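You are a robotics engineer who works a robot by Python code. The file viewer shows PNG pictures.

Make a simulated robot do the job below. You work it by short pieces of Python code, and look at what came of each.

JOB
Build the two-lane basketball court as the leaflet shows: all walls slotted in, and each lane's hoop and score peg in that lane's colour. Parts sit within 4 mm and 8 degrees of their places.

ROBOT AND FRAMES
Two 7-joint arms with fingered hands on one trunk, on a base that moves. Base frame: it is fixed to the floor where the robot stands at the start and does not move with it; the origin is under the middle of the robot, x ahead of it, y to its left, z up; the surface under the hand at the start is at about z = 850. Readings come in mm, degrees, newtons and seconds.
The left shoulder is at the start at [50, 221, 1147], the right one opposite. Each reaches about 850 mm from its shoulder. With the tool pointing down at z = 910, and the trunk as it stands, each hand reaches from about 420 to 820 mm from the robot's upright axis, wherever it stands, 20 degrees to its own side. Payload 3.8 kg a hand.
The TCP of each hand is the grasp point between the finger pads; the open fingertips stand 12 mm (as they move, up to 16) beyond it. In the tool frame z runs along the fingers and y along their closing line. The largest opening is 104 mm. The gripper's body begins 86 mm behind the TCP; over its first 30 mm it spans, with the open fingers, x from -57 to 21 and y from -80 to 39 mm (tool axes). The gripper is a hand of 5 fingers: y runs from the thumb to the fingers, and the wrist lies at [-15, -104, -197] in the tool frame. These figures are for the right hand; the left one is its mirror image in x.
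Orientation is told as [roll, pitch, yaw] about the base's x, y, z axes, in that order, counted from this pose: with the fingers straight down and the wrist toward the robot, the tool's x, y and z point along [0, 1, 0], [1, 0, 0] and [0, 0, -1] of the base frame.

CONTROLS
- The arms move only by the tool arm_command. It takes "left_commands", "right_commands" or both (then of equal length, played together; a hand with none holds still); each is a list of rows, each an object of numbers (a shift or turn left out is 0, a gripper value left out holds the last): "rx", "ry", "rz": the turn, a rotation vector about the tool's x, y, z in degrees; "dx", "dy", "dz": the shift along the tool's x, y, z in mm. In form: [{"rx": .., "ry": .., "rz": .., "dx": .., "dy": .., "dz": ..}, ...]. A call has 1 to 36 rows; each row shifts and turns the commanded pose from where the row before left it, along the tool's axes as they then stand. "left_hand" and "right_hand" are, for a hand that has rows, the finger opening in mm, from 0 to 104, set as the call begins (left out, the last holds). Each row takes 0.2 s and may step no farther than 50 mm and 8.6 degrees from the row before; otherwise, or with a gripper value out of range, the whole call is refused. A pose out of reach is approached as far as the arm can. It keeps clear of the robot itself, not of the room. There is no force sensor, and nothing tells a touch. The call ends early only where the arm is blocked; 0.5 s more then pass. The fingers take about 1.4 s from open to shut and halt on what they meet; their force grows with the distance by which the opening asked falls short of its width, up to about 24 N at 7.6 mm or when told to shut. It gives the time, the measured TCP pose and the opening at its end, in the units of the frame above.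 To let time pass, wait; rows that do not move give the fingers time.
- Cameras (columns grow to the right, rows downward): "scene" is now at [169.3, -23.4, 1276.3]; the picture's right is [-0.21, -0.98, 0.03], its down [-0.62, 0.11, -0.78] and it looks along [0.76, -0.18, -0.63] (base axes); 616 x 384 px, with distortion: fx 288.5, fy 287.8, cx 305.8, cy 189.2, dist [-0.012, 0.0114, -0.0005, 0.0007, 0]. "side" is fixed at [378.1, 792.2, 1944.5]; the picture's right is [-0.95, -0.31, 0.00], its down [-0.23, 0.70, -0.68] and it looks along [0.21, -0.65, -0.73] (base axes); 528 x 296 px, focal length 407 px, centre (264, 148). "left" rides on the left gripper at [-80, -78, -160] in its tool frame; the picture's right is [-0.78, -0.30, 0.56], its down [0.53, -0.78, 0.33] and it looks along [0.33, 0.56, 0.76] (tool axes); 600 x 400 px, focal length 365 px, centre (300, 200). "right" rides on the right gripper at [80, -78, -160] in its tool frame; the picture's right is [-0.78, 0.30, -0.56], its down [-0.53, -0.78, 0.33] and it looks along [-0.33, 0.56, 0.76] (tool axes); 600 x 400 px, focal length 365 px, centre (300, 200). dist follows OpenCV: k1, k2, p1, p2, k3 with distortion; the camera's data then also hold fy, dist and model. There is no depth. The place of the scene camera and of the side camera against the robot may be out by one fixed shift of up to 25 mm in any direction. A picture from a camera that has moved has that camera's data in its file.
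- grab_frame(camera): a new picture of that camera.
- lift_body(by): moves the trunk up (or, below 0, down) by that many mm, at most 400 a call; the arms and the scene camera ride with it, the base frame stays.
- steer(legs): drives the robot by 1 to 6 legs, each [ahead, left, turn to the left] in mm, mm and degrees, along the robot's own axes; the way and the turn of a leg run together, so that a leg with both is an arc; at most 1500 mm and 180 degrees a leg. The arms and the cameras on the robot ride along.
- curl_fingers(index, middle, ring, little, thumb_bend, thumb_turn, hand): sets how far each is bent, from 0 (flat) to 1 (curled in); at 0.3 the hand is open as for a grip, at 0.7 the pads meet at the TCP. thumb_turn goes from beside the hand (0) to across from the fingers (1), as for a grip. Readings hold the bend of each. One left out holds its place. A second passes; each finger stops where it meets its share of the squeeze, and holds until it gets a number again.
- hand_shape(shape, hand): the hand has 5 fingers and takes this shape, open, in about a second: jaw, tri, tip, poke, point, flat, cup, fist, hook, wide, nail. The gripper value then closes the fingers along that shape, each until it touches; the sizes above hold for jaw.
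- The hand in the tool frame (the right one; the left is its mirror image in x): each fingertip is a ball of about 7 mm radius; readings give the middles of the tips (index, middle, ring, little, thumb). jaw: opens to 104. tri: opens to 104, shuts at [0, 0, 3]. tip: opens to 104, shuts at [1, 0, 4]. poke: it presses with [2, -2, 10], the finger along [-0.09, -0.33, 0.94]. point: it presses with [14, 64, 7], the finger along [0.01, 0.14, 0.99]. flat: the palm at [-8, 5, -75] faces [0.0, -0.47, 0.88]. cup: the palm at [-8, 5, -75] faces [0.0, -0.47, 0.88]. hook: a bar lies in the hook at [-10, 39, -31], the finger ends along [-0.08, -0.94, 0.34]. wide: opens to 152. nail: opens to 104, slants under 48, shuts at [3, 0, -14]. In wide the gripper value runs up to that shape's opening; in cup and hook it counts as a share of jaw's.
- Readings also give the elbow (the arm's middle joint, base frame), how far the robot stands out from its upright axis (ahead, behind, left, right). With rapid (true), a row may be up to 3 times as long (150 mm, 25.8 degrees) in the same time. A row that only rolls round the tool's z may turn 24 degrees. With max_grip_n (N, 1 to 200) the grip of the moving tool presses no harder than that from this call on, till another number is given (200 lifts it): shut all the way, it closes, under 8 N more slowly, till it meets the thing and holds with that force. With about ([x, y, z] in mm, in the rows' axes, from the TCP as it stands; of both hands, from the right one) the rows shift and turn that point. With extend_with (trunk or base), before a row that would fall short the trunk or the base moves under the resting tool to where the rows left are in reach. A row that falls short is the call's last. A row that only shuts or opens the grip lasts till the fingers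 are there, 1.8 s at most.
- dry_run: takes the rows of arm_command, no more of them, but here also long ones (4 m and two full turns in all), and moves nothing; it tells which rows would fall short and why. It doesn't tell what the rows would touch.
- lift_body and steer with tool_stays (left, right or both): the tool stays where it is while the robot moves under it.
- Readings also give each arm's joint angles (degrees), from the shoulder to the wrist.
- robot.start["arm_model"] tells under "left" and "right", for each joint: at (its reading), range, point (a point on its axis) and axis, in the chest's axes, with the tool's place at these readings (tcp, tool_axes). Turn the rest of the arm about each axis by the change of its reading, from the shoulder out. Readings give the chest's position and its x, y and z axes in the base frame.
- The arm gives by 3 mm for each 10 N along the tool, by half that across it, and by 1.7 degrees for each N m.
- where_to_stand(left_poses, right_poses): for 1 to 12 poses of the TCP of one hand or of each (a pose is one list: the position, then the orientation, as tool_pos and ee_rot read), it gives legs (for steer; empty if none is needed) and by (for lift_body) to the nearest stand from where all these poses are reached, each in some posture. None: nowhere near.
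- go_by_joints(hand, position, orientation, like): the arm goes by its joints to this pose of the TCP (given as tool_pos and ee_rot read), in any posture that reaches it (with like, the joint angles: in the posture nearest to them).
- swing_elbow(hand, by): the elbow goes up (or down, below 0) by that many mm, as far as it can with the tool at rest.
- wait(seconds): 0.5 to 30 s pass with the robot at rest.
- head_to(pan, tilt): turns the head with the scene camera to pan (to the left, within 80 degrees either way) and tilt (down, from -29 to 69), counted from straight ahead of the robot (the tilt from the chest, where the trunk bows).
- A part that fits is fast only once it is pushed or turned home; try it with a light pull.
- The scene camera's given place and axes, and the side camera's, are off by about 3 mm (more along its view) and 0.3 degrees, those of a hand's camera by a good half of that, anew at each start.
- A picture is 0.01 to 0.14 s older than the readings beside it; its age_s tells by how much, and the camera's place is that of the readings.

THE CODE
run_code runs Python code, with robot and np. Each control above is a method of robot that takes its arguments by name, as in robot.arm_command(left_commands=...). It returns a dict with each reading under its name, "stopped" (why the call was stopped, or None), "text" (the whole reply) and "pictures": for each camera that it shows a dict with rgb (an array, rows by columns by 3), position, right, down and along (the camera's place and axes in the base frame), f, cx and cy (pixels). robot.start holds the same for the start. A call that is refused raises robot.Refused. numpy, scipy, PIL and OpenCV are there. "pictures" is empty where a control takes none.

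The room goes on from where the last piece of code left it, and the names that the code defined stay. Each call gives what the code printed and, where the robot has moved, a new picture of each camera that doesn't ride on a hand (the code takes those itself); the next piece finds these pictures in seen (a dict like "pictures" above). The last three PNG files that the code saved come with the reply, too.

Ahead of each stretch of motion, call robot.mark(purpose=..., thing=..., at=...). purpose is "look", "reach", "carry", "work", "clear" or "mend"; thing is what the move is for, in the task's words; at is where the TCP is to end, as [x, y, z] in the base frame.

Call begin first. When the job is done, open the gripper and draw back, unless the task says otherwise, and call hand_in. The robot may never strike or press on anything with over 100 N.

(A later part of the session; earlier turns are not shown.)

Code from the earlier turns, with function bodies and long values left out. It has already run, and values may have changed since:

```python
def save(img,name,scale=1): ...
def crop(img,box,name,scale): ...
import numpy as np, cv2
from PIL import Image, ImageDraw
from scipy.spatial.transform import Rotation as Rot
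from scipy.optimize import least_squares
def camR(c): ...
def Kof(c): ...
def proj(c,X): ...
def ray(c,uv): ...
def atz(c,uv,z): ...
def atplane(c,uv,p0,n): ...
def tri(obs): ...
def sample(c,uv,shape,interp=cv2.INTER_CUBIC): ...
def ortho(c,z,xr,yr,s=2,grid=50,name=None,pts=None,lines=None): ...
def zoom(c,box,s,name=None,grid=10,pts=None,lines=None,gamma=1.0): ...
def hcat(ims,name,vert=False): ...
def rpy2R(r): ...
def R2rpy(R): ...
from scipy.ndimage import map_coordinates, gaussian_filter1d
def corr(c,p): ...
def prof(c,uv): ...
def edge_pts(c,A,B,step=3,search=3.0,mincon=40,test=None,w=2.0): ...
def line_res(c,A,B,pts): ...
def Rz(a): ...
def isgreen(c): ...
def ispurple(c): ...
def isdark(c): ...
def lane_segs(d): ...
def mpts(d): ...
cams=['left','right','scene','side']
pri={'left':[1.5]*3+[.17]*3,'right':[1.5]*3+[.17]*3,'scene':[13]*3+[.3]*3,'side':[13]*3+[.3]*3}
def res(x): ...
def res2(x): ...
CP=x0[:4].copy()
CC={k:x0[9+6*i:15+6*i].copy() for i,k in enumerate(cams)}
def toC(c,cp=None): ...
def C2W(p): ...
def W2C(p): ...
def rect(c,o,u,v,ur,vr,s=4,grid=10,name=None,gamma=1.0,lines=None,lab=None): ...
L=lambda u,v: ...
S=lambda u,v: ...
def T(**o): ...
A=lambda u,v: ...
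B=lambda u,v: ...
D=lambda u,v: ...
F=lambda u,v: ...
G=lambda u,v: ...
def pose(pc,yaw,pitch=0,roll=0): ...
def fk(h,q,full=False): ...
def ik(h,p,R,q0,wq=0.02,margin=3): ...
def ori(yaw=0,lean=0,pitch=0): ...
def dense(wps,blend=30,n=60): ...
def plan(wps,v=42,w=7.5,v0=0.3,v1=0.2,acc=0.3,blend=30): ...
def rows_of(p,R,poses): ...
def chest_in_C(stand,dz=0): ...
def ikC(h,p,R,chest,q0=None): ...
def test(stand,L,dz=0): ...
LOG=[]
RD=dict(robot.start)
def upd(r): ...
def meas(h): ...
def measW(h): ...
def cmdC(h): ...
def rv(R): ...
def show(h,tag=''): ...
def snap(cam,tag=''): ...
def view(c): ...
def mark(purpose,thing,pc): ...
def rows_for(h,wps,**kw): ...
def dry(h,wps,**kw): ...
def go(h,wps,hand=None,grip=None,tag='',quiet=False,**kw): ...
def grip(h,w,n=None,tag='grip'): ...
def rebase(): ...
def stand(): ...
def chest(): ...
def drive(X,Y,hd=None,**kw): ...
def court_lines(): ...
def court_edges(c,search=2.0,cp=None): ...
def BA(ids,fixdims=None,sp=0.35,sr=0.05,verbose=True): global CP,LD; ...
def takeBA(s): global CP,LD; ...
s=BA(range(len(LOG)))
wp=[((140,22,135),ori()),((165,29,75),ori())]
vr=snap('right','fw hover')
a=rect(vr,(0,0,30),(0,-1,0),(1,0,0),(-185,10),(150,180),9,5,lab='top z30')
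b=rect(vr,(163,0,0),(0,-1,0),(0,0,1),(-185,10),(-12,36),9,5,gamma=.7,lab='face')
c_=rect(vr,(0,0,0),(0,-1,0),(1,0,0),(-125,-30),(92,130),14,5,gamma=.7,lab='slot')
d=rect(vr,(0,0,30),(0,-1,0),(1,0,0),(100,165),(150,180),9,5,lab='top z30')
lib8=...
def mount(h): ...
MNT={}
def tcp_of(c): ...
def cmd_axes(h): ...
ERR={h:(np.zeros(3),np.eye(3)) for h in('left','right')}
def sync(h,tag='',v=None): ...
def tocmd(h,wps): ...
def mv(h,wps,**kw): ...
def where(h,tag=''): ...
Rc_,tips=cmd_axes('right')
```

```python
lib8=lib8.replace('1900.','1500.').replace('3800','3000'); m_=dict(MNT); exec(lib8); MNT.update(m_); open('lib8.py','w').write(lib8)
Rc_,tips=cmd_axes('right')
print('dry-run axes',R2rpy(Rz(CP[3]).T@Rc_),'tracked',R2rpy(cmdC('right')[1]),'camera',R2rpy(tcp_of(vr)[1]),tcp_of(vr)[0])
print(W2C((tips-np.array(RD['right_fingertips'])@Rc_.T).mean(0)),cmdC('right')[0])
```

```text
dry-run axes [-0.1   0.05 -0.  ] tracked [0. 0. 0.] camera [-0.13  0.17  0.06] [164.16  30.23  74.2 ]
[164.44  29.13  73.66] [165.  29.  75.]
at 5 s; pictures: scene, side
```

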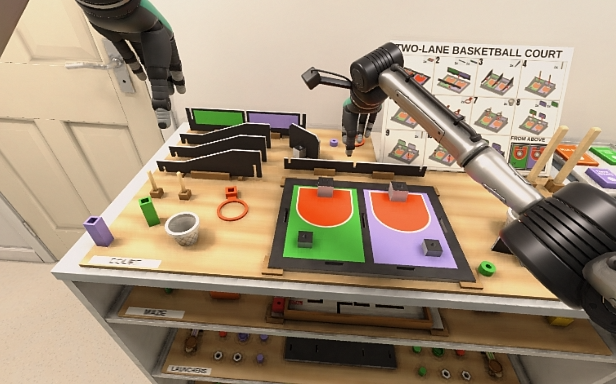

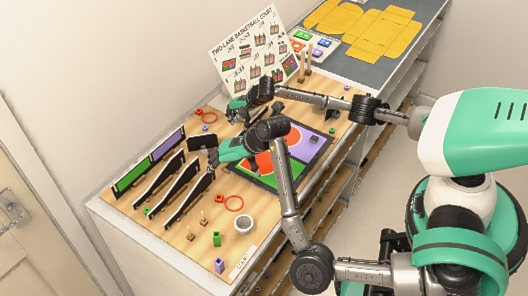

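```python
sync('right',v=vr)
mark('reach','front wall',(166.4,29.6,20))
mv('right',[((166.8,29.6,20),ori())],v=25)
v1=where('right','fw pre')
grip('right',0,14)
v2=where('right','fw gripped')
hcat([zoom(v1,(100,120,420,380),2.5,None,0,gamma=.8),zoom(v2,(100,120,420,380),2.5,None,0,gamma=.8)],'z1.png')
```

```text
r at [167.2  28.8  18.1] rpy [-0.2  0.1  0. ] | meas-cmd [-0.4  0.4 -2.7] [-0.33  0.27  0.1 ] w 37.0 t 6.5 
fw pre #11 tcp [166.46  27.48  18.27] rpy [-0.15  0.14  0.06] | dev [-0.34 -2.12 -1.73] [-0.15  0.14  0.06] w 37.0
grip r at [167.7  27.4  21.7] rpy [-0.2  0.1  0. ] | meas-cmd [ 0.1 -1.   0.9] [-0.33  0.27  0.1 ] w 0.4 t 8.4 
   tips [[5.4, 6.2, 3.9], [-11.0, 5.6, 3.9], [-28.3, 4.8, 0.5], [-43.6, 3.9, -11.3], [0.1, -10.6, 3.0]] [0.7, 0.7, 0.7, 0.71, 0.68, 1.0]
fw gripped #12 tcp [167.76  27.99  21.17] rpy [-0.11  0.09  0.02] | dev [ 0.96 -1.61  1.17] [-0.11  0.09  0.02] w 0.4
at 8 s; pictures: scene, side, z1.png
```

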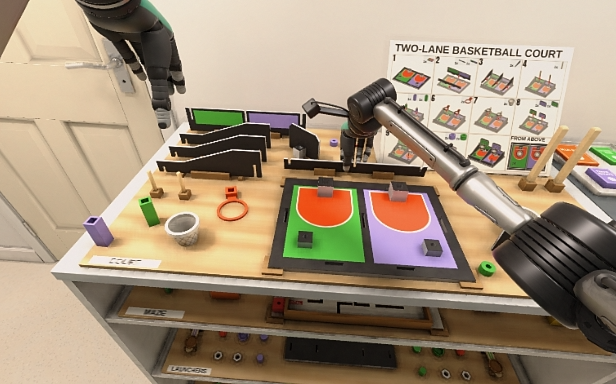

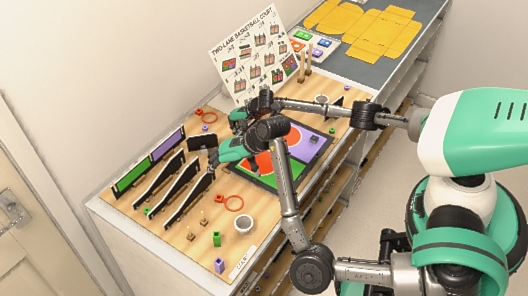

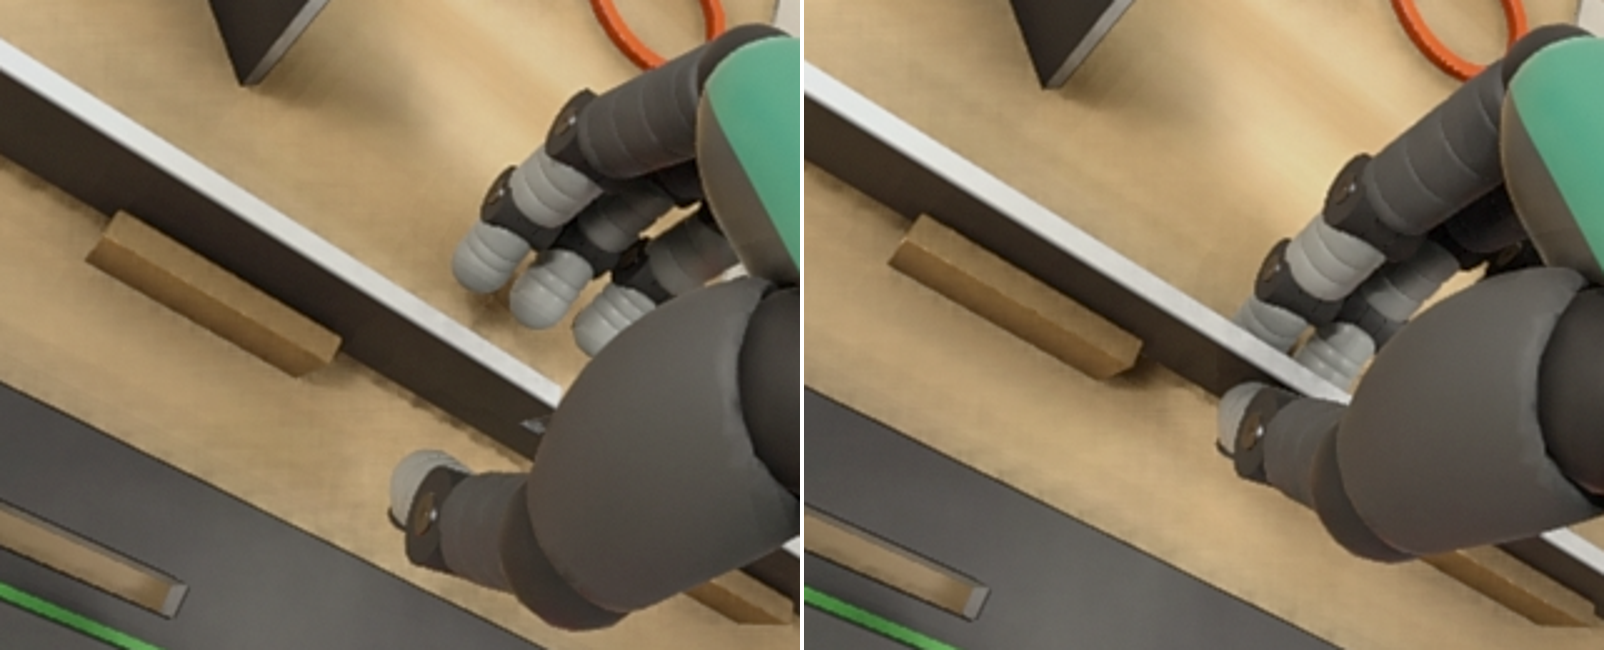

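```python
lib9=r'''
def lum(c): return float(np.mean(c))
def sat(c): return (max(c)-min(c))/max(max(c),1)
def white(c): return lum(c)>165 and sat(c)<.13
def black(c): return lum(c)<80
def wood(c): return c[0]>c[2]+35 and c[0]>95 and c[1]<c[0]+5
def either(f,g): return lambda a,b:(f(a) and g(b)) or (f(b) and g(a))
anyc=lambda c:True
def ptf(pose,X): return pose[0]+np.array(X,float)@pose[1].T
def pinc(pose,d): return (pose[0]+d[:3],Rot.from_rotvec(np.radians(d[3:6])).as_matrix()@pose[1])
def pmul(a,b): return (a[0]+a[1]@b[0],a[1]@b[1])
def pinv(a): return (-a[1].T@a[0],a[1].T)
def pstr(p): return '%s %s'%(np.round(p[0],2),np.round(Rot.from_matrix(p[1]).as_euler('xyz',degrees=True),2))
def fit(views,model,pose,prior=(3,3,3,3,3,3),d0=(),dprior=(),search=(5,2.5,1.5),sig=.35,extra=None,verbose=True,step=3,mincon=28):
    """model(d,view_index)->list of (A,B,test[,w]) in the part's axes"""
    d0=np.array(d0,float); x=np.zeros(6+len(d0)); pr=np.r_[prior,dprior].astype(float)
    for se in search:
        ps=pinc(pose,x); E=[]
        for j,v in enumerate(views):
            E.append([edge_pts(v,ptf(ps,s[0]),ptf(ps,s[1]),step=step,search=se*(1 if v['cam'] in('left','right') else .5),test=s[2],mincon=mincon,w=s[3] if len(s)>3 else 2.) for s in model(d0+x[6:],j)])
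        def res(x):
            ps=pinc(pose,x); r=[x/pr]
            for j,v in enumerate(views):
                for s,e in zip(model(d0+x[6:],j),E[j]):
                    if len(e): r.append(line_res(v,ptf(ps,s[0]),ptf(ps,s[1]),e)/sig/max(1,np.sqrt(len(e)/8)))
            if extra is not None: r.append(extra(ps))
            return np.concatenate(r)
        s=least_squares(res,x,loss='cauchy' if se<3 else 'soft_l1',f_scale=1.0 if se<3 else 1.0); x=s.x
    sd=np.sqrt(np.diag(np.linalg.inv(s.jac.T@s.jac+1e-9*np.eye(len(x))))); ps=pinc(pose,x)
    if verbose:
        print('fit',pstr(ps),'d',(d0+x[6:]).round(2),'sd',sd.round(2))
        if verbose>1:
            for j,v in enumerate(views):
                print('  #%d'%v['id'],[(len(e),round(float(np.median(line_res(v,ptf(ps,s_[0]),ptf(ps,s_[1]),e))),1)) if len(e) else 0 for s_,e in zip(model(d0+x[6:],j),E[j])])
    fit.E=E
    return ps,d0+x[6:]
def mlines(model,d,pose,j=0): return [[ptf(pose,s[0]),ptf(pose,s[1])] for s in model(d,j)]
def overlay(v,lines,box=None,s=2,gamma=.8,pad=25,E=None,name=None):
    if box is None:
        uv=np.concatenate([proj(v,L) for L in lines]); H,W=v['rgb'].shape[:2]
        box=(max(0,uv[:,0].min()-pad),max(0,uv[:,1].min()-pad),min(W,uv[:,0].max()+pad),min(H,uv[:,1].max()+pad))
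    im=zoom(v,box,s,None,0,lines=lines,gamma=gamma)
    if E is not None:
        d=ImageDraw.Draw(im)
        for e in E:
            for u,w in (e-[int(box[0]),int(box[1])])*s: d.ellipse([u-1,w-1,u+1,w+1],fill=(255,0,0))
    if name: im.save(name)
    return im
def endwall(d,j=0):
    H,t,L,nY,nw=d[:5]; h=t/2; S=[]
    for a,b in((nw+2,nY-nw-2),(-nY+nw+2,-nw-2)):
        S.append(((-h,a,H),(-h,b,H),either(white,black)))
        S.append(((h,a,H),(h,b,H),either(white,lambda c:not white(c))))
    for a,b in((-L+2,-105),(-40,-2),(2,40),(105,L-2)):
        S.append(((-h,a,0),(-h,b,0),either(black,lambda c:lum(c)>85)))
    for y in(L,-L,nY+nw,nY-nw,-nY+nw,-nY-nw,nw,-nw):
        S.append(((-h+1,y,H),(h-1,y,H),either(white,lambda c:not white(c))))
    for y in(L,-L): S.append(((-h,y,2),(-h,y,H-2),either(black,lambda c:lum(c)>85)))
    return S
'''
open('lib9.py','w').write(lib9); exec(lib9)
ids=[0,1,4,5,8,11]
ps,FWD=fit([view(i) for i in ids],endwall,(np.array([166.4,10.6,1.]),np.eye(3)),d0=[29,5,167.5,154.8,3.9],dprior=[2,.5,1,1,.5],verbose=2)
pw,_=fit([v2],lambda d,j:endwall(FWD),ps,prior=(2,2,1,1,3,2),verbose=2)
FW_rack=ps
print('in hand',pstr(pmul(pinv(tcp_of(v2)),pw)))
```

```text
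fit [171.43   9.99 -15.55] [-0.02 -5.82  0.02] d [ 43.4    4.88 168.02 156.25   3.69] sd [0.13 0.12 0.29 0.09 0.19 0.04 0.36 0.07 0.17 0.14 0.1 ]
  #0 [(48, -0.5), (49, 0.2), (16, -0.6), (16, -0.2), 0, (14, -0.4), (13, -0.2), (14, -0.1), (1, -0.4), 0, (2, 0.3), (1, 0.5), 0, 0, (2, 0.5), (1, -1.1), (3, 0.1), 0]
  #1 [(18, 0.0), (17, 0.4), (34, 0.0), (34, 0.4), (5, 0.1), (5, 0.5), (9, 0.4), (1, 0.1), 0, (2, 0.0), 0, 0, (2, 0.0), (1, -1.0), (2, -0.6), (1, -0.3), 0, (3, -0.2)]
  #4 [(32, 0.2), (32, 0.6), 0, 0, 0, 0, 0, (19, 0.1), (2, -0.2), 0, 0, (2, 0.4), 0, 0, 0, 0, (4, 0.5), 0]
  #5 [(38, 0.2), (38, 0.4), (34, -0.0), (34, 0.3), (6, -0.3), (8, -0.1), (7, -0.1), (13, 0.2), 0, (2, 0.6), (2, -0.4), (1, 0.1), (2, 0.2), (2, -0.3), (2, -0.6), (1, -0.1), (3, -1.0), (2, 0.3)]
  #8 [(88, 0.8), (87, 0.2), (28, 0.4), (28, 0.0), (15, -0.1), (3, -0.1), (13, -0.1), (25, 0.0), 0, (1, 1.2), (2, -0.2), (2, 0.3), (1, -0.2), (1, 1.0), (2, 0.4), (2, -1.4), (1, -0.5), (3, 1.3)]
  #11 [(112, -0.5), (111, -1.4), (7, -0.4), (5, -1.1), (10, 0.5), (2, 0.1), 0, (3, 0.9), 0, 0, 0, 0, 0, 0, 0, 0, 0, 0]
fit [174.72  12.24 -24.03] [ 2.9  -6.4   1.01] d [] sd [0.54 0.55 1.53 0.47 0.31 0.22]
  #12 [(106, 0.1), (103, -0.1), (16, -0.2), (13, 0.1), (4, 1.8), 0, (3, -0.4), (39, -0.0), 0, 0, 0, (2, -0.2), 0, 0, 0, 0, 0, (3, -1.0)]
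in hand [-15.67   7.03  45.22] [-176.99    6.5    89.02]
at 8 s; pictures: none, as the robot has not moved
```

```python
ps,FWD=fit([view(i) for i in [0,1,2,4,5,6,8]],endwall,(np.array([166.4,10.6,1.]),np.eye(3)),prior=(2,2,2,.3,1,1),d0=[29,5,167.5,154.8,3.9],dprior=[2,.5,1,1,.5],search=(2,1.5,1.2),verbose=2)
FW_rack=ps
ims=[overlay(view(i),mlines(endwall,FWD,ps)+court_lines(),box=(0,60,330,400),s=1.7) for i in (8,11,12)]
hcat(ims,'z1.png')
for i in(8,11,12): print(i,LOG[i]['age_s'],LOG[i]['rd']['time_s'],LOG[i]['rd']['chest position'],LOG[i]['rd']['right_joint angles'])
v3=where('right','again')
```

```text
fit [166.69   9.82  -0.97] [-0.04  0.85 -0.03] d [ 28.87   5.13 168.03 156.23   3.83] sd [0.09 0.11 0.18 0.06 0.27 0.03 0.26 0.08 0.15 0.15 0.11]
  #0 [(49, -0.7), (49, 0.1), (16, -0.9), (16, -0.3), 0, 0, 0, (3, 0.0), (1, -0.9), 0, (1, 0.2), (2, 0.2), 0, 0, (1, 0.4), (1, 0.7), (3, 0.4), 0]
  #1 [(18, -0.2), (17, 0.3), (34, -0.2), (34, 0.3), (7, 0.1), (2, 0.0), (1, -0.4), 0, 0, (2, -0.0), 0, 0, (2, -0.0), (1, -1.1), (1, -0.6), (1, -0.4), 0, (3, -0.2)]
  #2 [0, 0, (1, -0.2), 0, (8, -0.0), (4, -0.1), (3, 0.1), (7, -0.1), 0, 0, 0, 0, 0, 0, 0, 0, (2, 0.0), (1, -0.1)]
  #4 [(32, -0.1), (32, 0.4), 0, 0, 0, 0, 0, (3, 0.5), (2, -0.7), 0, 0, (2, -0.2), 0, 0, 0, 0, (3, 0.1), 0]
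  #5 [(37, -0.0), (38, 0.3), (34, -0.2), (34, 0.2), (8, 0.0), (2, 0.0), (4, -0.0), (4, 0.2), (1, -1.3), (2, 0.5), (1, -0.5), (1, -0.1), (2, 0.1), (2, -0.6), (1, -0.7), (2, -0.3), (3, -0.3), (2, -0.2)]
  #6 [0, 0, (4, -0.0), 0, (8, 0.0), (5, -0.0), (4, 0.0), (8, -0.1), 0, 0, 0, 0, 0, 0, 0, 0, (2, -0.0), (2, 0.1)]
  #8 [(88, 0.4), (87, -0.3), (27, 0.3), (28, -0.2), (19, 0.1), (1, -0.1), (15, -0.0), (30, -0.1), 0, (1, 0.9), (2, -0.1), (2, -0.2), (1, -0.4), (1, 0.2), (2, 0.3), (1, 0.8), 0, (7, 0.0)]
8 0.025 4.8 [86.7, 84.3, 1153.5] [74.3, 27.8, -45.1, 63.8, 33.0, -77.8, 36.3]
11 0.036 6.5 [86.7, 84.3, 1153.5] [69.8, 27.2, -45.7, 61.4, 31.0, -71.7, 37.1]
12 0.03 8.4 [86.9, 84.3, 1153.5] [69.9, 27.2, -45.6, 61.4, 31.1, -71.8, 37.0]
again #13 tcp [167.76  27.99  21.17] rpy [-0.11  0.09  0.02] | dev [ 0.96 -1.61  1.17] [-0.11  0.09  0.02] w 0.4
at 8 s; pictures: z1.png
```

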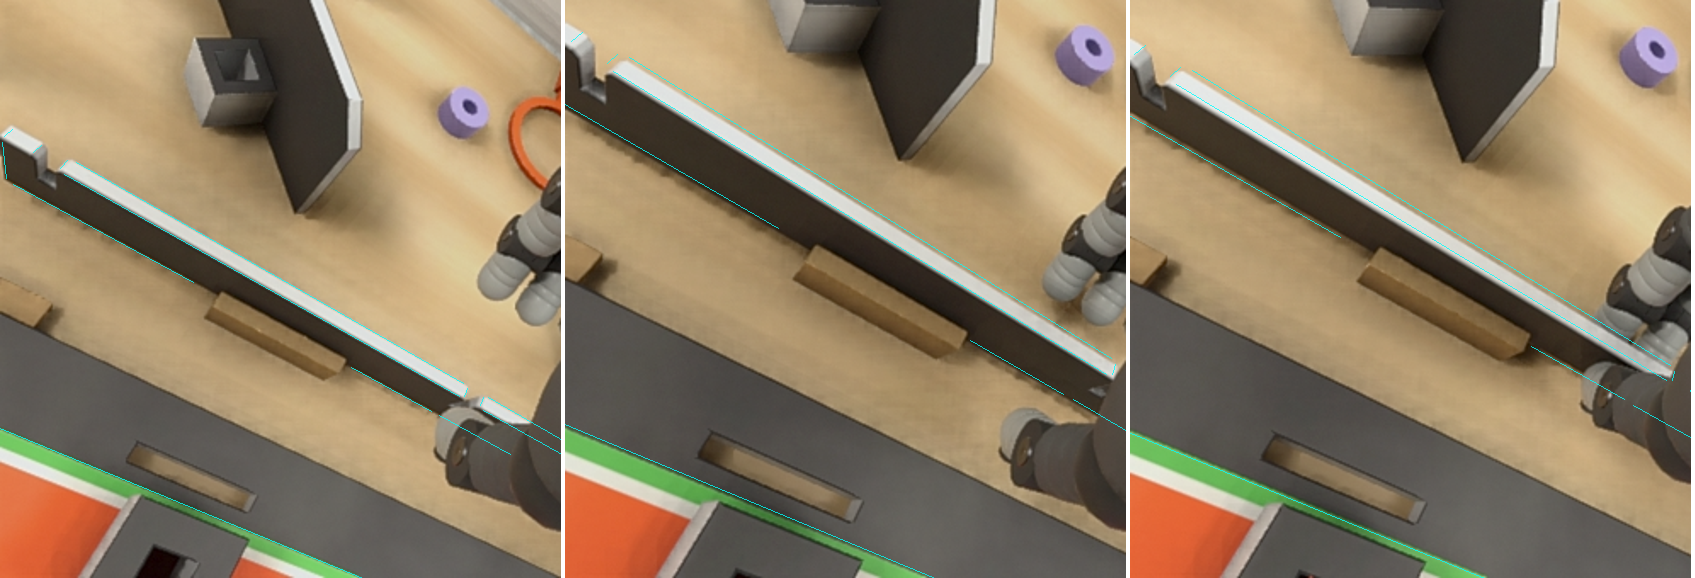

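```python
libA=r'''
def _l(c): return c.mean(-1)
def _s(c): return (c.max(-1)-c.min(-1))/np.maximum(c.max(-1),1)
CL={'green':lambda c:(c[...,1]>c[...,0]+20)&(c[...,1]>c[...,2]+28),
 'purple':lambda c:(c[...,2]>c[...,1]+10)&(c[...,2]>70)&(c[...,0]>c[...,1]-3),
 'grey':lambda c:(c.max(-1)<128)&(c.max(-1)-c.min(-1)<32),
 'white':lambda c:(_l(c)>150)&(_s(c)<.16),
 'nwhite':lambda c:~((_l(c)>150)&(_s(c)<.1)),
 'black':lambda c:(_l(c)<66)&(c.max(-1)-c.min(-1)<30),
 'nblack':lambda c:(_l(c)>62),
 'orange':lambda c:(c[...,0]>c[...,1]+55)&(c[...,0]>c[...,2]+80)&(c[...,1]<.68*c[...,0]),
 'wood':lambda c:(c[...,0]>c[...,2]+30)&(c[...,0]>85)&(c[...,1]<c[...,0]+5)&(c[...,1]>.62*c[...,0]),
 'light':lambda c:_l(c)>110,
 'any':lambda c:np.ones(c.shape[:-1],bool)}
for _k in('green','purple','orange','wood','grey'): CL['n'+_k]=(lambda k:lambda c:~CL[k](c))(_k)
class M:
    """edge points: place, tangent, a direction to the 'in' side, colour classes in/out, half width in px, group"""
    def __init__(s): s.p=[];s.t=[];s.i=[];s.c=[];s.w=[];s.g=[];s.n=0
    def add(s,p,t,i,ci,co,w=2.):
        p=np.atleast_2d(p); k=len(p); s.p.append(p); s.t.append(np.broadcast_to(t,(k,3))); s.i.append(np.broadcast_to(i,(k,3))); s.c+=[(ci,co)]*k; s.w+=[w]*k; s.g+=[s.n]*k; s.n+=1
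    def seg(s,a,b,n,i,ci,co,w=2.):
        a=np.array(a,float);b=np.array(b,float); u=(np.arange(n)+.5)/n
        s.add(a+u[:,None]*(b-a),(b-a)/np.linalg.norm(b-a),np.array(i,float),ci,co,w)
    def arc(s,c,r,a0,a1,n,sg,ci,co,w=2.):
        a=np.radians(a0+(a1-a0)*(np.arange(n)+.5)/n); e=np.c_[np.cos(a),np.sin(a),0*a]
        s.add(np.array(c,float)+r*e,np.c_[-np.sin(a),np.cos(a),0*a],-sg*e,ci,co,w)
    def done(s):
        s.p=np.concatenate(s.p);s.t=np.concatenate(s.t);s.i=np.concatenate(s.i);s.w=np.array(s.w);s.g=np.array(s.g); return s
def measure(v,m,pose,search,mincon=25,mask=None):
    Pw=m.p@pose[1].T+pose[0]; uv=proj(v,Pw)
    t=proj(v,Pw+.5*m.t@pose[1].T)-uv; t/=np.linalg.norm(t,axis=1)[:,None]+1e-9
    n=np.c_[-t[:,1],t[:,0]]; ii=proj(v,Pw+.5*m.i@pose[1].T)-uv; n*=np.where((n*ii).sum(1)>0,-1,1)[:,None]   # n points out
    H,W=v['rgb'].shape[:2]
    ok=(((Pw-v['position'])@v['along'])>30)&(uv[:,0]>4)&(uv[:,0]<W-4)&(uv[:,1]>4)&(uv[:,1]<H-4)
    if mask is not None: ok&=mask(uv)
    idx=np.where(ok)[0]; out=[]
    if len(idx)==0: return np.zeros(0,int),np.zeros((0,2)),np.zeros((0,2))
    K=int((search+3.5)*4); s=np.arange(-K,K+1)*.25
    q=uv[idx,None]+s[None,:,None]*n[idx,None]; tt=t[idx,None]*.8
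    pr=(prof(v,q)+prof(v,q+tt)+prof(v,q-tt))/3
    g=np.linalg.norm(gaussian_filter1d(pr,2,axis=1,order=1),axis=2)
    for a,j in enumerate(idx):
        k=int(m.w[j]*4); r=np.arange(K-int(search*4),K+int(search*4)+1)
        r=r[(g[a,r]>=g[a,r-1])&(g[a,r]>=g[a,r+1])]
        if len(r)==0: continue
        c0,c1=pr[a,r-k],pr[a,r+k]
        good=(np.linalg.norm(c1-c0,axis=1)>mincon)&CL[m.c[j][0]](c0)&CL[m.c[j][1]](c1)
        if not good.any(): continue
        r=r[good]; i=r[np.argmax(g[a,r]/(1+(s[r]/search)**2))]
        c0=pr[a,i-k]; d=pr[a,i+k]-c0; f=(pr[a,i-k:i+k+1]-c0)@d/(d@d)
        z=np.where((f[:-1]<.5)&(f[1:]>=.5))[0]
        if len(z)==0: continue
        z=z[np.argmin(abs(z-k))]; out.append((j,s[i-k+z]+.25*(.5-f[z])/(f[z+1]-f[z])))
    if not out: return np.zeros(0,int),np.zeros((0,2)),np.zeros((0,2))
    j=np.array([o[0] for o in out]); o=np.array([o[1] for o in out])
    return j,uv[j]+o[:,None]*n[j],n[j]
def mres(v,m,pose,ob):
    j,uv,n=ob
    if len(j)==0: return np.zeros(0)
    return ((proj(v,m.p[j]@pose[1].T+pose[0])-uv)*n).sum(1)
def gw(m,ob,n0=10):
    g=m.g[ob[0]]; return 1/np.sqrt(np.maximum(1,np.bincount(g,minlength=m.n)[g]/n0))
I4=(np.zeros(3),np.eye(3))
def court(d,campos=None):
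    lx,yi,yo,xb,xf,by,oy,ox,orr,obx=d[:10]; m=M()
    for sg,col in((1,'green'),(-1,'purple')):
        m.seg((lx,sg*(yi+2),0),(lx,sg*(yo-2),0),40,(-1,0,0),col,'grey',1.5)
        m.seg((-lx,sg*(yi+2),0),(-lx,sg*(yo-2),0),40,(1,0,0),col,'grey')
        m.seg((-lx+2,sg*yi,0),(lx-2,sg*yi,0),50,(0,sg,0),col,'grey')
        m.seg((-lx+2,sg*yo,0),(lx-2,sg*yo,0),50,(0,-sg,0),col,'grey')
        m.arc((ox,sg*oy,0),orr,90,180,25,1,'orange','white',1.5); m.arc((ox,sg*oy,0),orr,180,270,25,1,'orange','white',1.5)
        for e in(1,-1):
            m.seg((ox,sg*oy+e*orr,0),(obx-2,sg*oy+e*orr,0),16,(0,-e,0),'orange','white',1.5)
            m.seg((obx,sg*oy+e*19,0),(obx,sg*oy+e*(orr-2),0),10,(-1,0,0),'orange','white',1.5)
        if campos is None or campos[1]*sg<by-5: m.seg((xf+30,sg*by,0),(xb-30,sg*by,0),40,(0,-sg,0),'grey','wood')
    if campos is None or campos[0]<xb-5: m.seg((xb,-by+30,0),(xb,by-30,0),70,(-1,0,0),'grey','wood')
    if campos is None or campos[0]>xf+5: m.seg((xf,-by+30,0),(xf,by-30,0),70,(1,0,0),'grey','wood')
    return m.done()
def vinc(v,d,about=None):
    """view moved by d (court axes; mm, deg) about a point"""
    o=dict(v); R=Rot.from_rotvec(np.radians(d[3:6])).as_matrix(); c=v['position'] if about is None else about
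    o['position']=c+R@(v['position']-c)+d[:3]
    for k in('right','down','along'): o[k]=R@v[k]
    return o
def reg(v,extra=(),sp=.8,sr=.1,search=(4,1.5),sig=.3,verbose=True,use_court=True):
    """register a picture on the court (and on other fixed things: list of (model,pose))"""
    ms=([(court(CD,v['position']),I4)] if use_court else [])+list(extra); x=np.zeros(6); pr=np.array([sp]*3+[sr]*3)
    for se in search:
        vv=vinc(v,x); ob=[measure(vv,m,ps,se if v['cam'] in('left','right') else se/2) for m,ps in ms]
        f=lambda x:np.concatenate([x/pr]+[mres(vinc(v,x),m,ps,o)/sig*gw(m,o) for (m,ps),o in zip(ms,ob)])
        s=least_squares(f,x,loss='cauchy' if se<2 else 'soft_l1'); x=s.x
    sd=np.sqrt(np.diag(np.linalg.inv(s.jac.T@s.jac)))
    if verbose: print('reg #%d %s'%(v['id'],v['cam']),x.round(2),'sd',sd.round(2),'n',[len(o[0]) for o in ob],'rms %.2f'%(np.sqrt(np.mean(np.minimum(np.concatenate([mres(vinc(v,x),m,ps,o) for (m,ps),o in zip(ms,ob)]+[[0.]])**2,1)))))
    o=vinc(v,x); o['dx']=x; return o
def fitm(views,model,pose,prior=(3,3,3,3,3,3),d0=(),dprior=(),search=(5,2.5,1.5),sig=.3,extra=None,verbose=1,mask=None,mincon=25):
    d0=np.array(d0,float); x=np.zeros(6+len(d0)); pr=np.r_[prior,dprior].astype(float)
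    for se in search:
        ps=pinc(pose,x); cps=[(v['position']-ps[0])@ps[1] for v in views]
        ms=[model(d0+x[6:],cp) for cp in cps]
        ob=[measure(v,m,ps,se if v['cam'] in('left','right') else max(1,se/2),mincon,mask if v['cam'] in('left','right') else None) for v,m in zip(views,ms)]
        W=[gw(m,o) for m,o in zip(ms,ob)]
        def res(x):
            ps=pinc(pose,x); r=[x/pr]
            for k,v in enumerate(views): r.append(mres(v,model(d0+x[6:],cps[k]) if len(d0) else ms[k],ps,ob[k])/sig*W[k])
            if extra is not None: r.append(np.atleast_1d(extra(ps)))
            return np.concatenate(r)
        s=least_squares(res,x,loss='cauchy' if se<2 else 'soft_l1'); x=s.x
    sd=np.sqrt(np.diag(np.linalg.inv(s.jac.T@s.jac+1e-9*np.eye(len(x))))); ps=pinc(pose,x); d=d0+x[6:]
    if verbose: print('fit',pstr(ps),('d %s'%d.round(2)) if len(d) else '','sd',sd.round(2),'n',[len(o[0]) for o in ob])
    if verbose>1:
        for k,v in enumerate(views):
            m=model(d,cps[k]); r=mres(v,m,ps,ob[k]); g=m.g[ob[k][0]]
            print('  #%d'%v['id'],' '.join('%d:%d/%.1f'%(i,(g==i).sum(),np.median(r[g==i])) for i in np.unique(g)))
    fitm.last=(views,[model(d,cp) for cp in cps],ps,ob); fitm.sd=sd
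    return (ps,d) if len(d0) else ps
def fshow(k=0,box=None,s=2,gamma=.75,pad=20,lines=None,name=None):
    views,ms,ps,ob=fitm.last; v=views[k]; m=ms[k]; Pw=m.p@ps[1].T+ps[0]; uv=proj(v,Pw); H,W=v['rgb'].shape[:2]
    if box is None:
        u=ob[k][1] if len(ob[k][0])>2 else uv
        box=(max(0,u[:,0].min()-pad),max(0,u[:,1].min()-pad),min(W,u[:,0].max()+pad),min(H,u[:,1].max()+pad))
    im=zoom(v,box,s,None,0,lines=lines,gamma=gamma); d=ImageDraw.Draw(im); o=np.array([int(box[0]),int(box[1])])
    for u,w in (uv-o)*s: d.ellipse([u-1,w-1,u+1,w+1],fill=(0,255,255))
    for u,w in (ob[k][1]-o)*s: d.point([(u,w),(u+1,w),(u,w+1),(u-1,w),(u,w-1)],fill=(255,0,0))
    if name: im.save(name)
    return im
def BA2(ids,sp=.8,sr=.08,free=1.0):
    cs=[LOG[i] for i in ids]; obs_=[]; cps=[]
    for c in cs:
        v=reg(view(c),verbose=False); cps.append(v['position']); obs_.append(measure(v,court(CD,v['position']),I4,1.5))
    keep=[k for k in range(len(cs)) if len(obs_[k][0])>20]; cs=[cs[k] for k in keep]; obs_=[obs_[k] for k in keep]; cps=[cps[k] for k in keep]
    nd=len(CD); Ws=[gw(court(CD,cp),o) for cp,o in zip(cps,obs_)]; b=4+nd
    def res(x):
        r=[(x[4:b]-CD)/(2*free)]; cache={}
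        for i,k in enumerate(cams): r.append(x[b+6*i:b+6+6*i]/pri[k])
        for j,c in enumerate(cs):
            i=cams.index(c['cam']); e6=x[b+24+6*j:b+30+6*j]
            r.append(e6/(np.array([sp]*3+[sr]*3)*{'side':.01,'scene':.7}.get(c['cam'],1)))
            v=vinc(toC(corr(c,x[b+6*i:b+6+6*i]),x[:4]),e6)
            key=(cps[j][1]<165,-cps[j][1]<165,cps[j][0]<CD[3]-5,cps[j][0]>CD[4]+5)
            if key not in cache: cache[key]=court(x[4:b],cps[j])
            r.append(mres(v,cache[key],I4,obs_[j])/.3*Ws[j])
        return np.concatenate(r)
    xi=np.r_[CP,CD,np.concatenate([CC[k] for k in cams]),np.zeros(6*len(cs))]
    s=least_squares(res,xi,loss='soft_l1',x_scale='jac',max_nfev=12)
    sd=np.sqrt(np.diag(np.linalg.inv(s.jac.T@s.jac))); x=s.x
    print('CP',x[:4],'+-',sd[:4]); print('CD',x[4:b],'+-',sd[4:b].round(1)); print(x[b:b+24].reshape(4,6))
    for j,c in enumerate(cs): print(c['id'],c['cam'],c['tag'],x[b+24+6*j:b+30+6*j],len(obs_[j][0]))
    return x
def takeBA2(x):
    global CP,CD
    b=4+len(CD); CP=x[:4].copy(); CD=x[4:b].copy()
    for i,k in enumerate(cams): CC[k]=x[b+6*i:b+6+6*i].copy()
'''
open('libA.py','w').write(libA); exec(libA)
CD=np.array([100.4,7.8,148.5,127.7,-122.5,170.3,78,35,55.5,92.7])
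xx=BA2([0,1,2,3,4,5,6,7,8,9,11,12])
```

```text
CP [ 622.14 -158.93  872.37  -15.55] +- [1.65 1.25 1.98 0.11]
CD [  99.97    7.64  147.84  127.17 -122.48  169.3    77.73   34.81   55.46   92.24] +- [0.2 0.  0.4 0.3 2.  0.4 0.2 0.1 0.1 0.2]
[[ -0.1    0.83  -1.93   0.13   0.11  -0.08]
 [ -0.13  -0.4    1.59   0.14   0.08   0.  ]
 [ 10.43  -3.47  13.29   0.17  -0.04   0.1 ]
 [-12.64  -7.61  18.68  -0.15   0.61   0.05]]
0 left start [ 0.09  0.19  0.12 -0.   -0.04  0.  ] 272
1 right start [ 0.29  0.22  0.89  0.03 -0.03 -0.06] 423
2 scene start [-0.05  0.08  0.05  0.02 -0.02  0.  ] 521
3 side start [ 0.  0.  0.  0. -0.  0.] 226
4 left S1 [-0.53 -0.26  0.09 -0.03  0.02 -0.01] 57
5 right S1 [ 0.33 -0.07  0.67 -0.05 -0.04  0.03] 550
6 scene S1 [ 0.1  -0.01 -0.02 -0.01  0.01  0.  ] 527
7 side S1 [-0. -0. -0. -0.  0. -0.] 269
8 right fw hover [-0.25  0.   -0.81  0.02  0.02  0.02] 87
9 scene fw hover [-0.03 -0.08 -0.03 -0.01  0.   -0.  ] 520
11 right fw pre [ 0.37  0.    0.14  0.01 -0.01 -0.03] 69
12 right fw gripped [-0.57  0.   -1.58 -0.    0.02  0.04] 69
at 8 s; pictures: none, as the robot has not moved
```

```python
libA=libA.replace("r=[(x[4:b]-CD)/(2*free)]; cache={}","r=[(x[4:b]-CD)/(2*free),(x[b+12:b+15]@camR(LOG[2])-x[b+18:b+21]@camR(LOG[3]))/3.5]; cache={}")
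exec(libA); open('libA.py','w').write(libA)
xx=BA2([0,1,2,3,4,5,6,7,8,9,11,12]); takeBA2(xx)
ERR['right']=(np.zeros(3),np.eye(3))
p,R=cmdC('right'); print(p)
mark('carry','front wall',(-107.5,19,20))
go('right',[(p+[0,0,58],R)],v=22)
print(RD['right_fingertips'])
v=where('right','fw lifted'); vs=snap('scene','fw lifted')
a=zoom(v,(0,20,600,400),1.7,None,0,gamma=.8); b=zoom(vs,(270,115,450,200),4,None,0,gamma=.8)
hcat([a,b],'z1.png')
```

```text
CP [ 622.43 -158.97  872.35  -15.51] +- [1.67 1.24 1.94 0.11]
CD [ 100.02    7.64  147.88  127.24 -122.48  169.35   77.76   34.82   55.47   92.28] +- [0.2 0.  0.3 0.3 2.  0.4 0.2 0.1 0.1 0.2]
[[-0.1   0.79 -1.98  0.12  0.09 -0.12]
 [ 0.   -0.49  1.67  0.17  0.08 -0.03]
 [10.68 -3.52 13.34  0.18 -0.07  0.07]
 [-8.81 -8.22 17.04 -0.17  0.44  0.05]]
0 left start [ 0.09  0.17  0.13 -0.   -0.04  0.01] 272
1 right start [ 0.3   0.18  0.92  0.03 -0.03 -0.06] 423
2 scene start [-0.05  0.05  0.05  0.01 -0.02  0.  ] 521
3 side start [ 0.  0.  0.  0. -0.  0.] 226
4 left S1 [-0.54 -0.23  0.09 -0.02  0.02 -0.01] 57
5 right S1 [ 0.29 -0.06  0.7  -0.05 -0.04  0.03] 550
6 scene S1 [ 0.06 -0.   -0.   -0.01  0.01  0.  ] 527
7 side S1 [-0. -0. -0. -0.  0. -0.] 269
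8 right fw hover [-0.24  0.   -0.75  0.02  0.02  0.03] 87
9 scene fw hover [-0.07 -0.07 -0.02 -0.    0.   -0.  ] 520
11 right fw pre [ 0.41  0.    0.18  0.01 -0.01 -0.03] 69
12 right fw gripped [-0.53  0.   -1.54 -0.    0.02  0.04] 69
[166.91  28.92  17.86]
 r at [167.4  28.8  74.6] rpy [-0.2  0.1  0. ] | meas-cmd [ 0.5 -0.1 -1.2] [-0.33  0.27  0.1 ] w 0.0 t 10.0 
[[7.0, 7.6, 4.1], [-10.2, 4.8, 4.0], [-27.9, 4.8, -0.3], [-41.7, 2.2, -12.5], [0.8, -9.0, 2.9]]
fw lifted #14 tcp [165.89  27.21  73.96] rpy [-0.12  0.09 -0.04] | dev [-1.02 -1.71 -1.9 ] [-0.26  0.26  0.04] w 0.0
at 10 s; pictures: scene, side, z1.png
```

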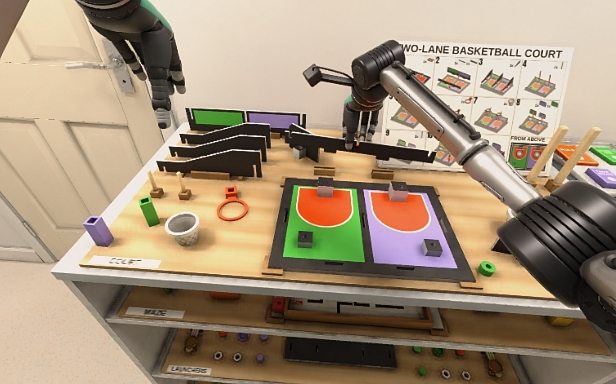

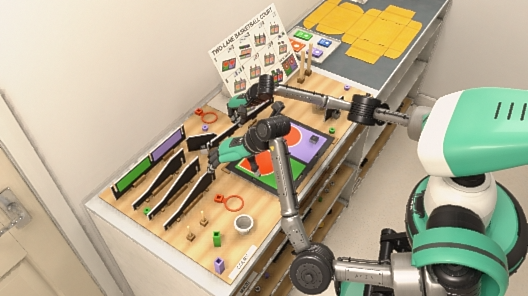

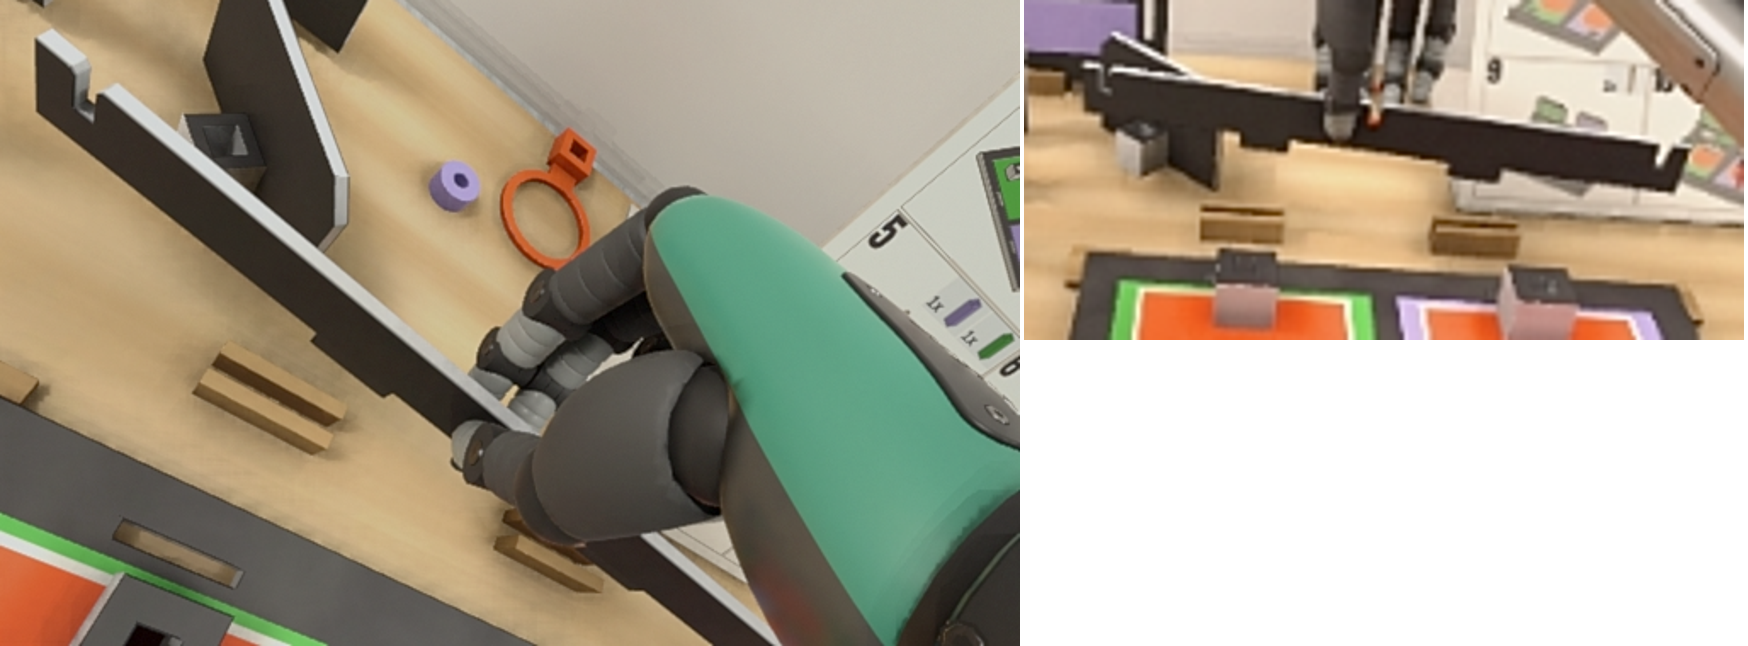

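```python
libB=r'''
def plate(m,poly,t,cp,dens=3.0,face='black',trim=1.2,skip=()):
    """flat part with the outline poly (y,z; counter-clockwise), thickness t along x, seen from cp"""
    h=t/2; sx=1 if cp[0]>0 else -1; n=len(poly)
    for k in range(n):
        if k in skip: continue
        a=np.array(poly[k],float); b=np.array(poly[(k+1)%n],float); L=np.linalg.norm(b-a); u=(b-a)/L
        out=np.array([0,u[1],-u[0]]); tr=min(trim,L*.25); a3=np.r_[0,a+u*tr]; b3=np.r_[0,b-u*tr]
        N=plate.N[(id(plate),n,k)] if (id(plate),n,k) in plate.N else plate.N.setdefault((id(plate),n,k),max(2,int(L/dens)))
        view=cp-(a3+b3)/2; vis=view@out/np.linalg.norm(view)
        key=(n,k,tuple(np.round(cp,3))); vis=plate.V.setdefault(key,vis)
        nx=np.array([sx*h,0,0])
        if vis>0.04:
            if out[2]>.5:
                m.seg(a3+nx,b3+nx,N,-out,face,'white',1.5); m.seg(a3-nx,b3-nx,N,(sx,0,0),'white','nwhite',1.5)
            elif vis>.15: m.seg(a3+nx,b3+nx,N,-out,face,'nblack',1.5)
        elif vis<-0.02: m.seg(a3+nx,b3+nx,N,-out,face,'nblack',1.5)
plate.N={}; plate.V={}
def endpoly(H,L,nY,nw,nd,t0,t1,td,ch=1.0):
    P_=[(-L,0),(-t1,0),(-t1,-td),(-t0,-td),(-t0,0),(t0,0),(t0,-td),(t1,-td),(t1,0),(L,0),(L,H)]
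    for y in(nY,0,-nY): P_+=[(y+nw+ch,H),(y+nw,H-2.5),(y+nw,H-nd),(y-nw,H-nd),(y-nw,H-2.5),(y-nw-ch,H)]
    return P_+[(-L,H)]
def fwall(d,cp):
    H,L,nY,nw,nd,t0,t1,td=d; m=M(); P_=endpoly(H,L,nY,nw,nd,t0,t1,td)
    plate(m,P_,5.0,cp,skip=[11+6*i+j for i in range(3) for j in(0,4)])
    for y,sg in((L,-1),(-L,1),(nY+nw+1,1),(nY-nw-1,-1),(-nY+nw+1,1),(-nY-nw-1,-1),(nw+1,1),(-nw-1,-1)):
        if (cp[1]-y)*sg>0: m.seg((-1.7,y,H),(1.7,y,H),3,(0,sg,0),'white','nwhite',1.5)
    return m.done()
'''
open('libB.py','w').write(libB); exec(libB)
FWD=np.array([28.5,167.3,155.5,2.9,14,46.5,76.5,6])
vr=reg(view(14)); vs=reg(view(15))
# rough pose from points
pl=tri([(vr,np.array([36/1.7,20+42/1.7])),(vs,np.array([270+(1085-1024)/4,115+68/4]))]); print(pl)
def rough(x):
    ps=pinc((np.array([166,10,57.]),np.eye(3)),x); r=[x/np.array([5,5,5,10,10,10])]
    for v,X,uv in[(vr,(-2.5,167.3,28.5),(36/1.7,20+42/1.7)),(vr,(-2.5,167.3,0),(37/1.7,20+108/1.7)),(vr,(-2.5,76.5,-6),(311/1.7,20+342/1.7)),(vr,(-2.5,46.5,-6),(384/1.7,20+396/1.7)),(vr,(-2.5,-46.5,-6),(633/1.7,20+590/1.7)),(vs,(-2.5,-167.3,0),(270+(1678-1024)/4,115+191/4)),(vs,(-2.5,167.3,28.5),(270+(1085-1024)/4,115+68/4))]:
        r.append(proj(v,ptf(ps,X))[0]-uv)
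    return np.concatenate(r)
s=least_squares(rough,np.zeros(6)); ps=pinc((np.array([166,10,57.]),np.eye(3)),s.x); print(pstr(ps),s.fun[6:].round(1))
ps,FWD=fitm([vr,vs],fwall,ps,d0=FWD,dprior=[1,.5,.5,.3,1,1,1,1],search=(3,2,1.5),verbose=2)
hcat([fshow(0,s=2.2),fshow(1,s=4)],'z1.png')
print('in hand',pstr(pmul(pinv(cmdC('right')),ps)))
```

```text
reg #14 right [ 0.45 -0.   -0.97  0.   -0.02  0.03] sd [0.4  0.8  0.64 0.1  0.1  0.05] n [80] rms 0.25
reg #15 scene [-0.2  -0.17  0.   -0.   -0.01 -0.  ] sd [0.37 0.54 0.47 0.05 0.05 0.04] n [518] rms 0.15
(array([181.13, 174.53,  88.67]), [array([-2.14, -2.66]), array([0.38, 0.25])])
[153.4   11.47  72.53] [ -6.09   1.39 -11.71] [-2.2 -5.2  3.1  3.8  0.1 -0.5  4.5  5.3 -7.9 -2.2  5.2 -8.3 -0.8  1.4]
fit [147.99  12.7   80.63] [ -8.04   7.37 -14.05] d [ 23.48 168.3  155.59   2.89  14.    46.51  76.85   3.56] sd [0.29 0.69 0.52 0.14 0.4  0.13 0.29 0.78 0.49 0.28 1.   1.   0.71 0.24] n [177, 30]
  #14 4:5/-0.4 6:9/0.0 7:2/-0.0 8:30/0.4 9:9/0.1 10:2/0.2 11:2/-0.3 16:43/0.0 17:43/0.1 22:15/-0.2 23:14/1.4 31:3/-0.6
  #15 7:2/0.3 8:5/-0.1 11:2/-0.0 14:2/0.3 15:6/0.0 16:2/-0.4 21:9/-0.1 31:1/-0.9 32:1/1.2
in hand [-16.24 -18.88  -4.86] [171.79  -7.5  103.99]
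at 10 s; pictures: z1.png
```

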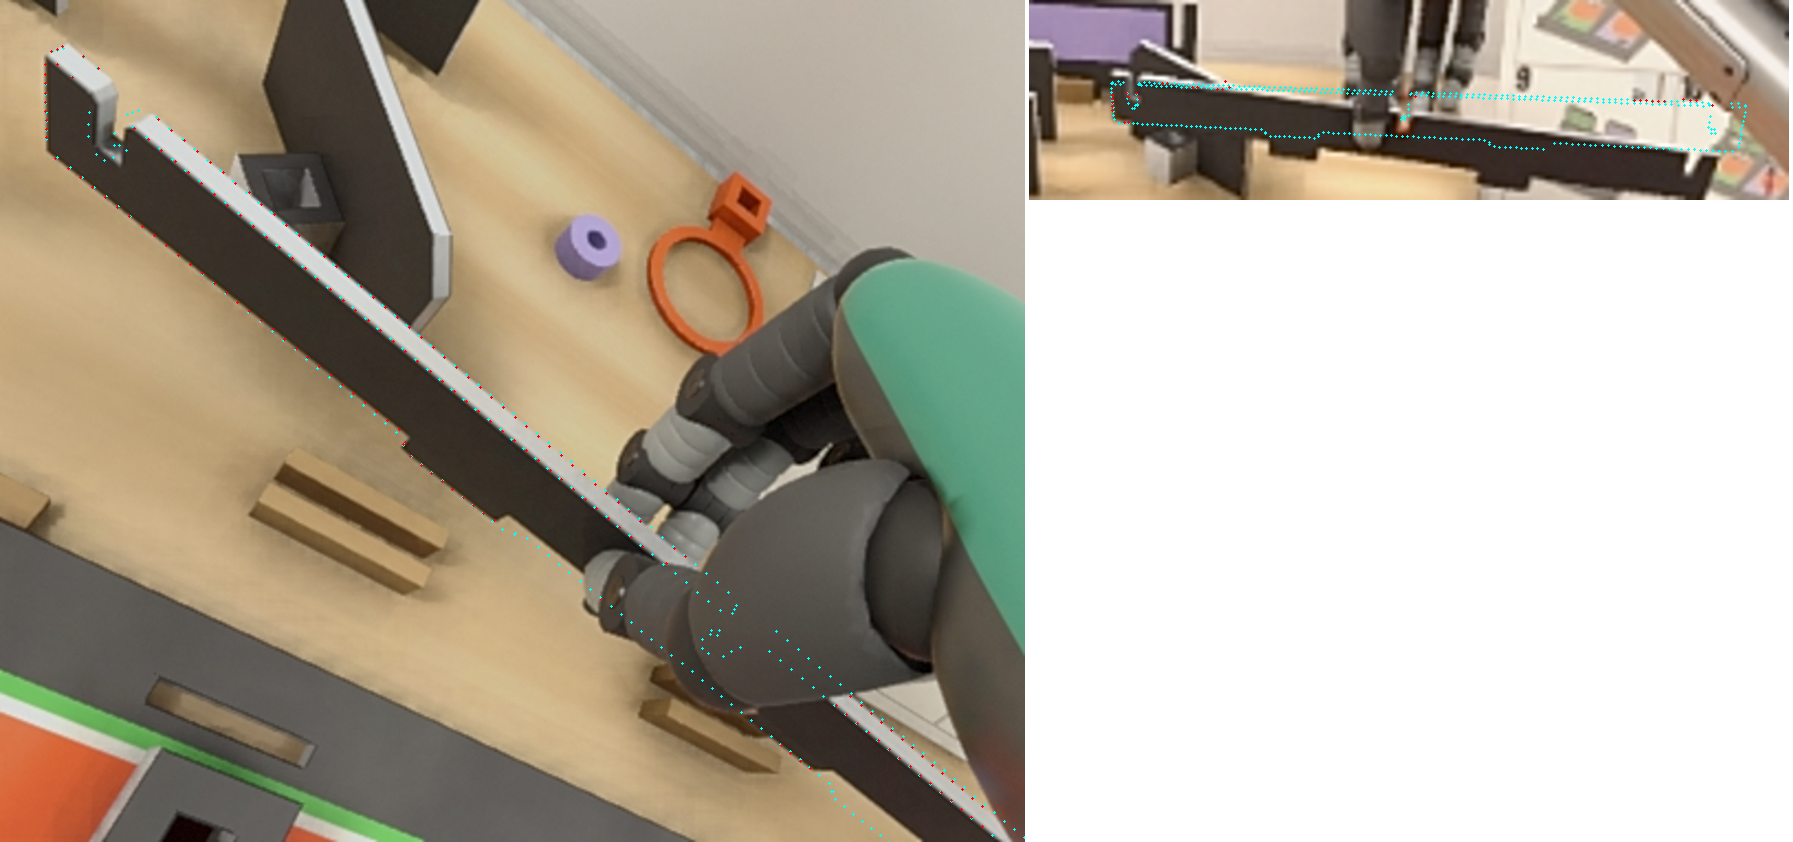

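```python
def roughfit(pose,items,pr=(5,5,5,10,10,10)):
    f=lambda x:np.concatenate([x/np.array(pr)]+[proj(v,ptf(pinc(pose,x),X))[0]-np.array(uv) for v,X,uv in items])
    s=least_squares(f,np.zeros(6)); ps=pinc(pose,s.x); print('rough',pstr(ps),s.fun[6:].round(1)); return ps
FWD=np.array([28.5,167.3,155.5,2.9,14,46.5,76.5,6])
ps=roughfit((np.array([166,10,57.]),np.eye(3)),[(vr,(-2.5,167.3,28.5),(36/1.7,20+42/1.7)),(vr,(-2.5,167.3,0),(37/1.7,20+108/1.7)),(vr,(-2.5,76.5,-6),(311/1.7,20+342/1.7)),(vr,(-2.5,46.5,-6),(384/1.7,20+396/1.7)),(vr,(-2.5,-76.5,-6),(633/1.7,20+590/1.7)),(vs,(-2.5,-167.3,0),(270+(1678-1024)/4,115+191/4)),(vs,(-2.5,167.3,28.5),(270+(1085-1024)/4,115+68/4))])
ps,FWD=fitm([vr,vs],fwall,ps,d0=FWD,dprior=[1,.5,.5,.3,1,1,1,1],search=(4,2,1.5),verbose=2)
hcat([fshow(0,s=1.8),fshow(1,s=4)],'z1.png')
print('in hand',pstr(pmul(pinv(cmdC('right')),ps)))
```

```text
rough [163.56   9.1   52.58] [ 2.01 -0.51 -7.32] [ 0.2 -0.4 -0.8  1.5 -0.2 -2.5  0.9  0.1  1.2  0.6 -1.5  3.3  0.5  0.8]
fit [160.92  10.37  57.59] [ 0.42  0.04 -8.16] d [ 28.94 165.82 152.92   2.63  11.86  46.5   69.47   7.85] sd [0.12 0.13 0.24 0.11 0.26 0.06 0.22 0.16 0.14 0.06 0.58 0.21 0.38 0.15] n [221, 161]
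  #14 0:10/0.0 1:2/0.0 2:8/0.1 4:9/-0.0 5:2/0.0 6:10/0.1 7:28/-0.1 8:9/0.1 9:2/-0.4 10:2/0.6 11:3/0.0 14:2/-0.1 15:42/-0.3 16:45/0.5 21:21/-0.1 22:20/0.6 30:3/-0.1 32:3/0.2
  #15 0:30/0.1 2:10/-0.4 3:28/0.3 4:9/-0.2 6:10/0.3 7:5/-0.8 10:1/1.1 13:1/-0.4 14:5/-0.1 15:2/-1.2 18:36/-0.3 19:6/0.4 20:3/0.0 21:2/-0.0 23:3/-0.3 24:1/0.0 26:9/-0.0
in hand [-18.6   -6.01  18.21] [-179.74   -0.19   98.07]
at 10 s; pictures: z1.png
```

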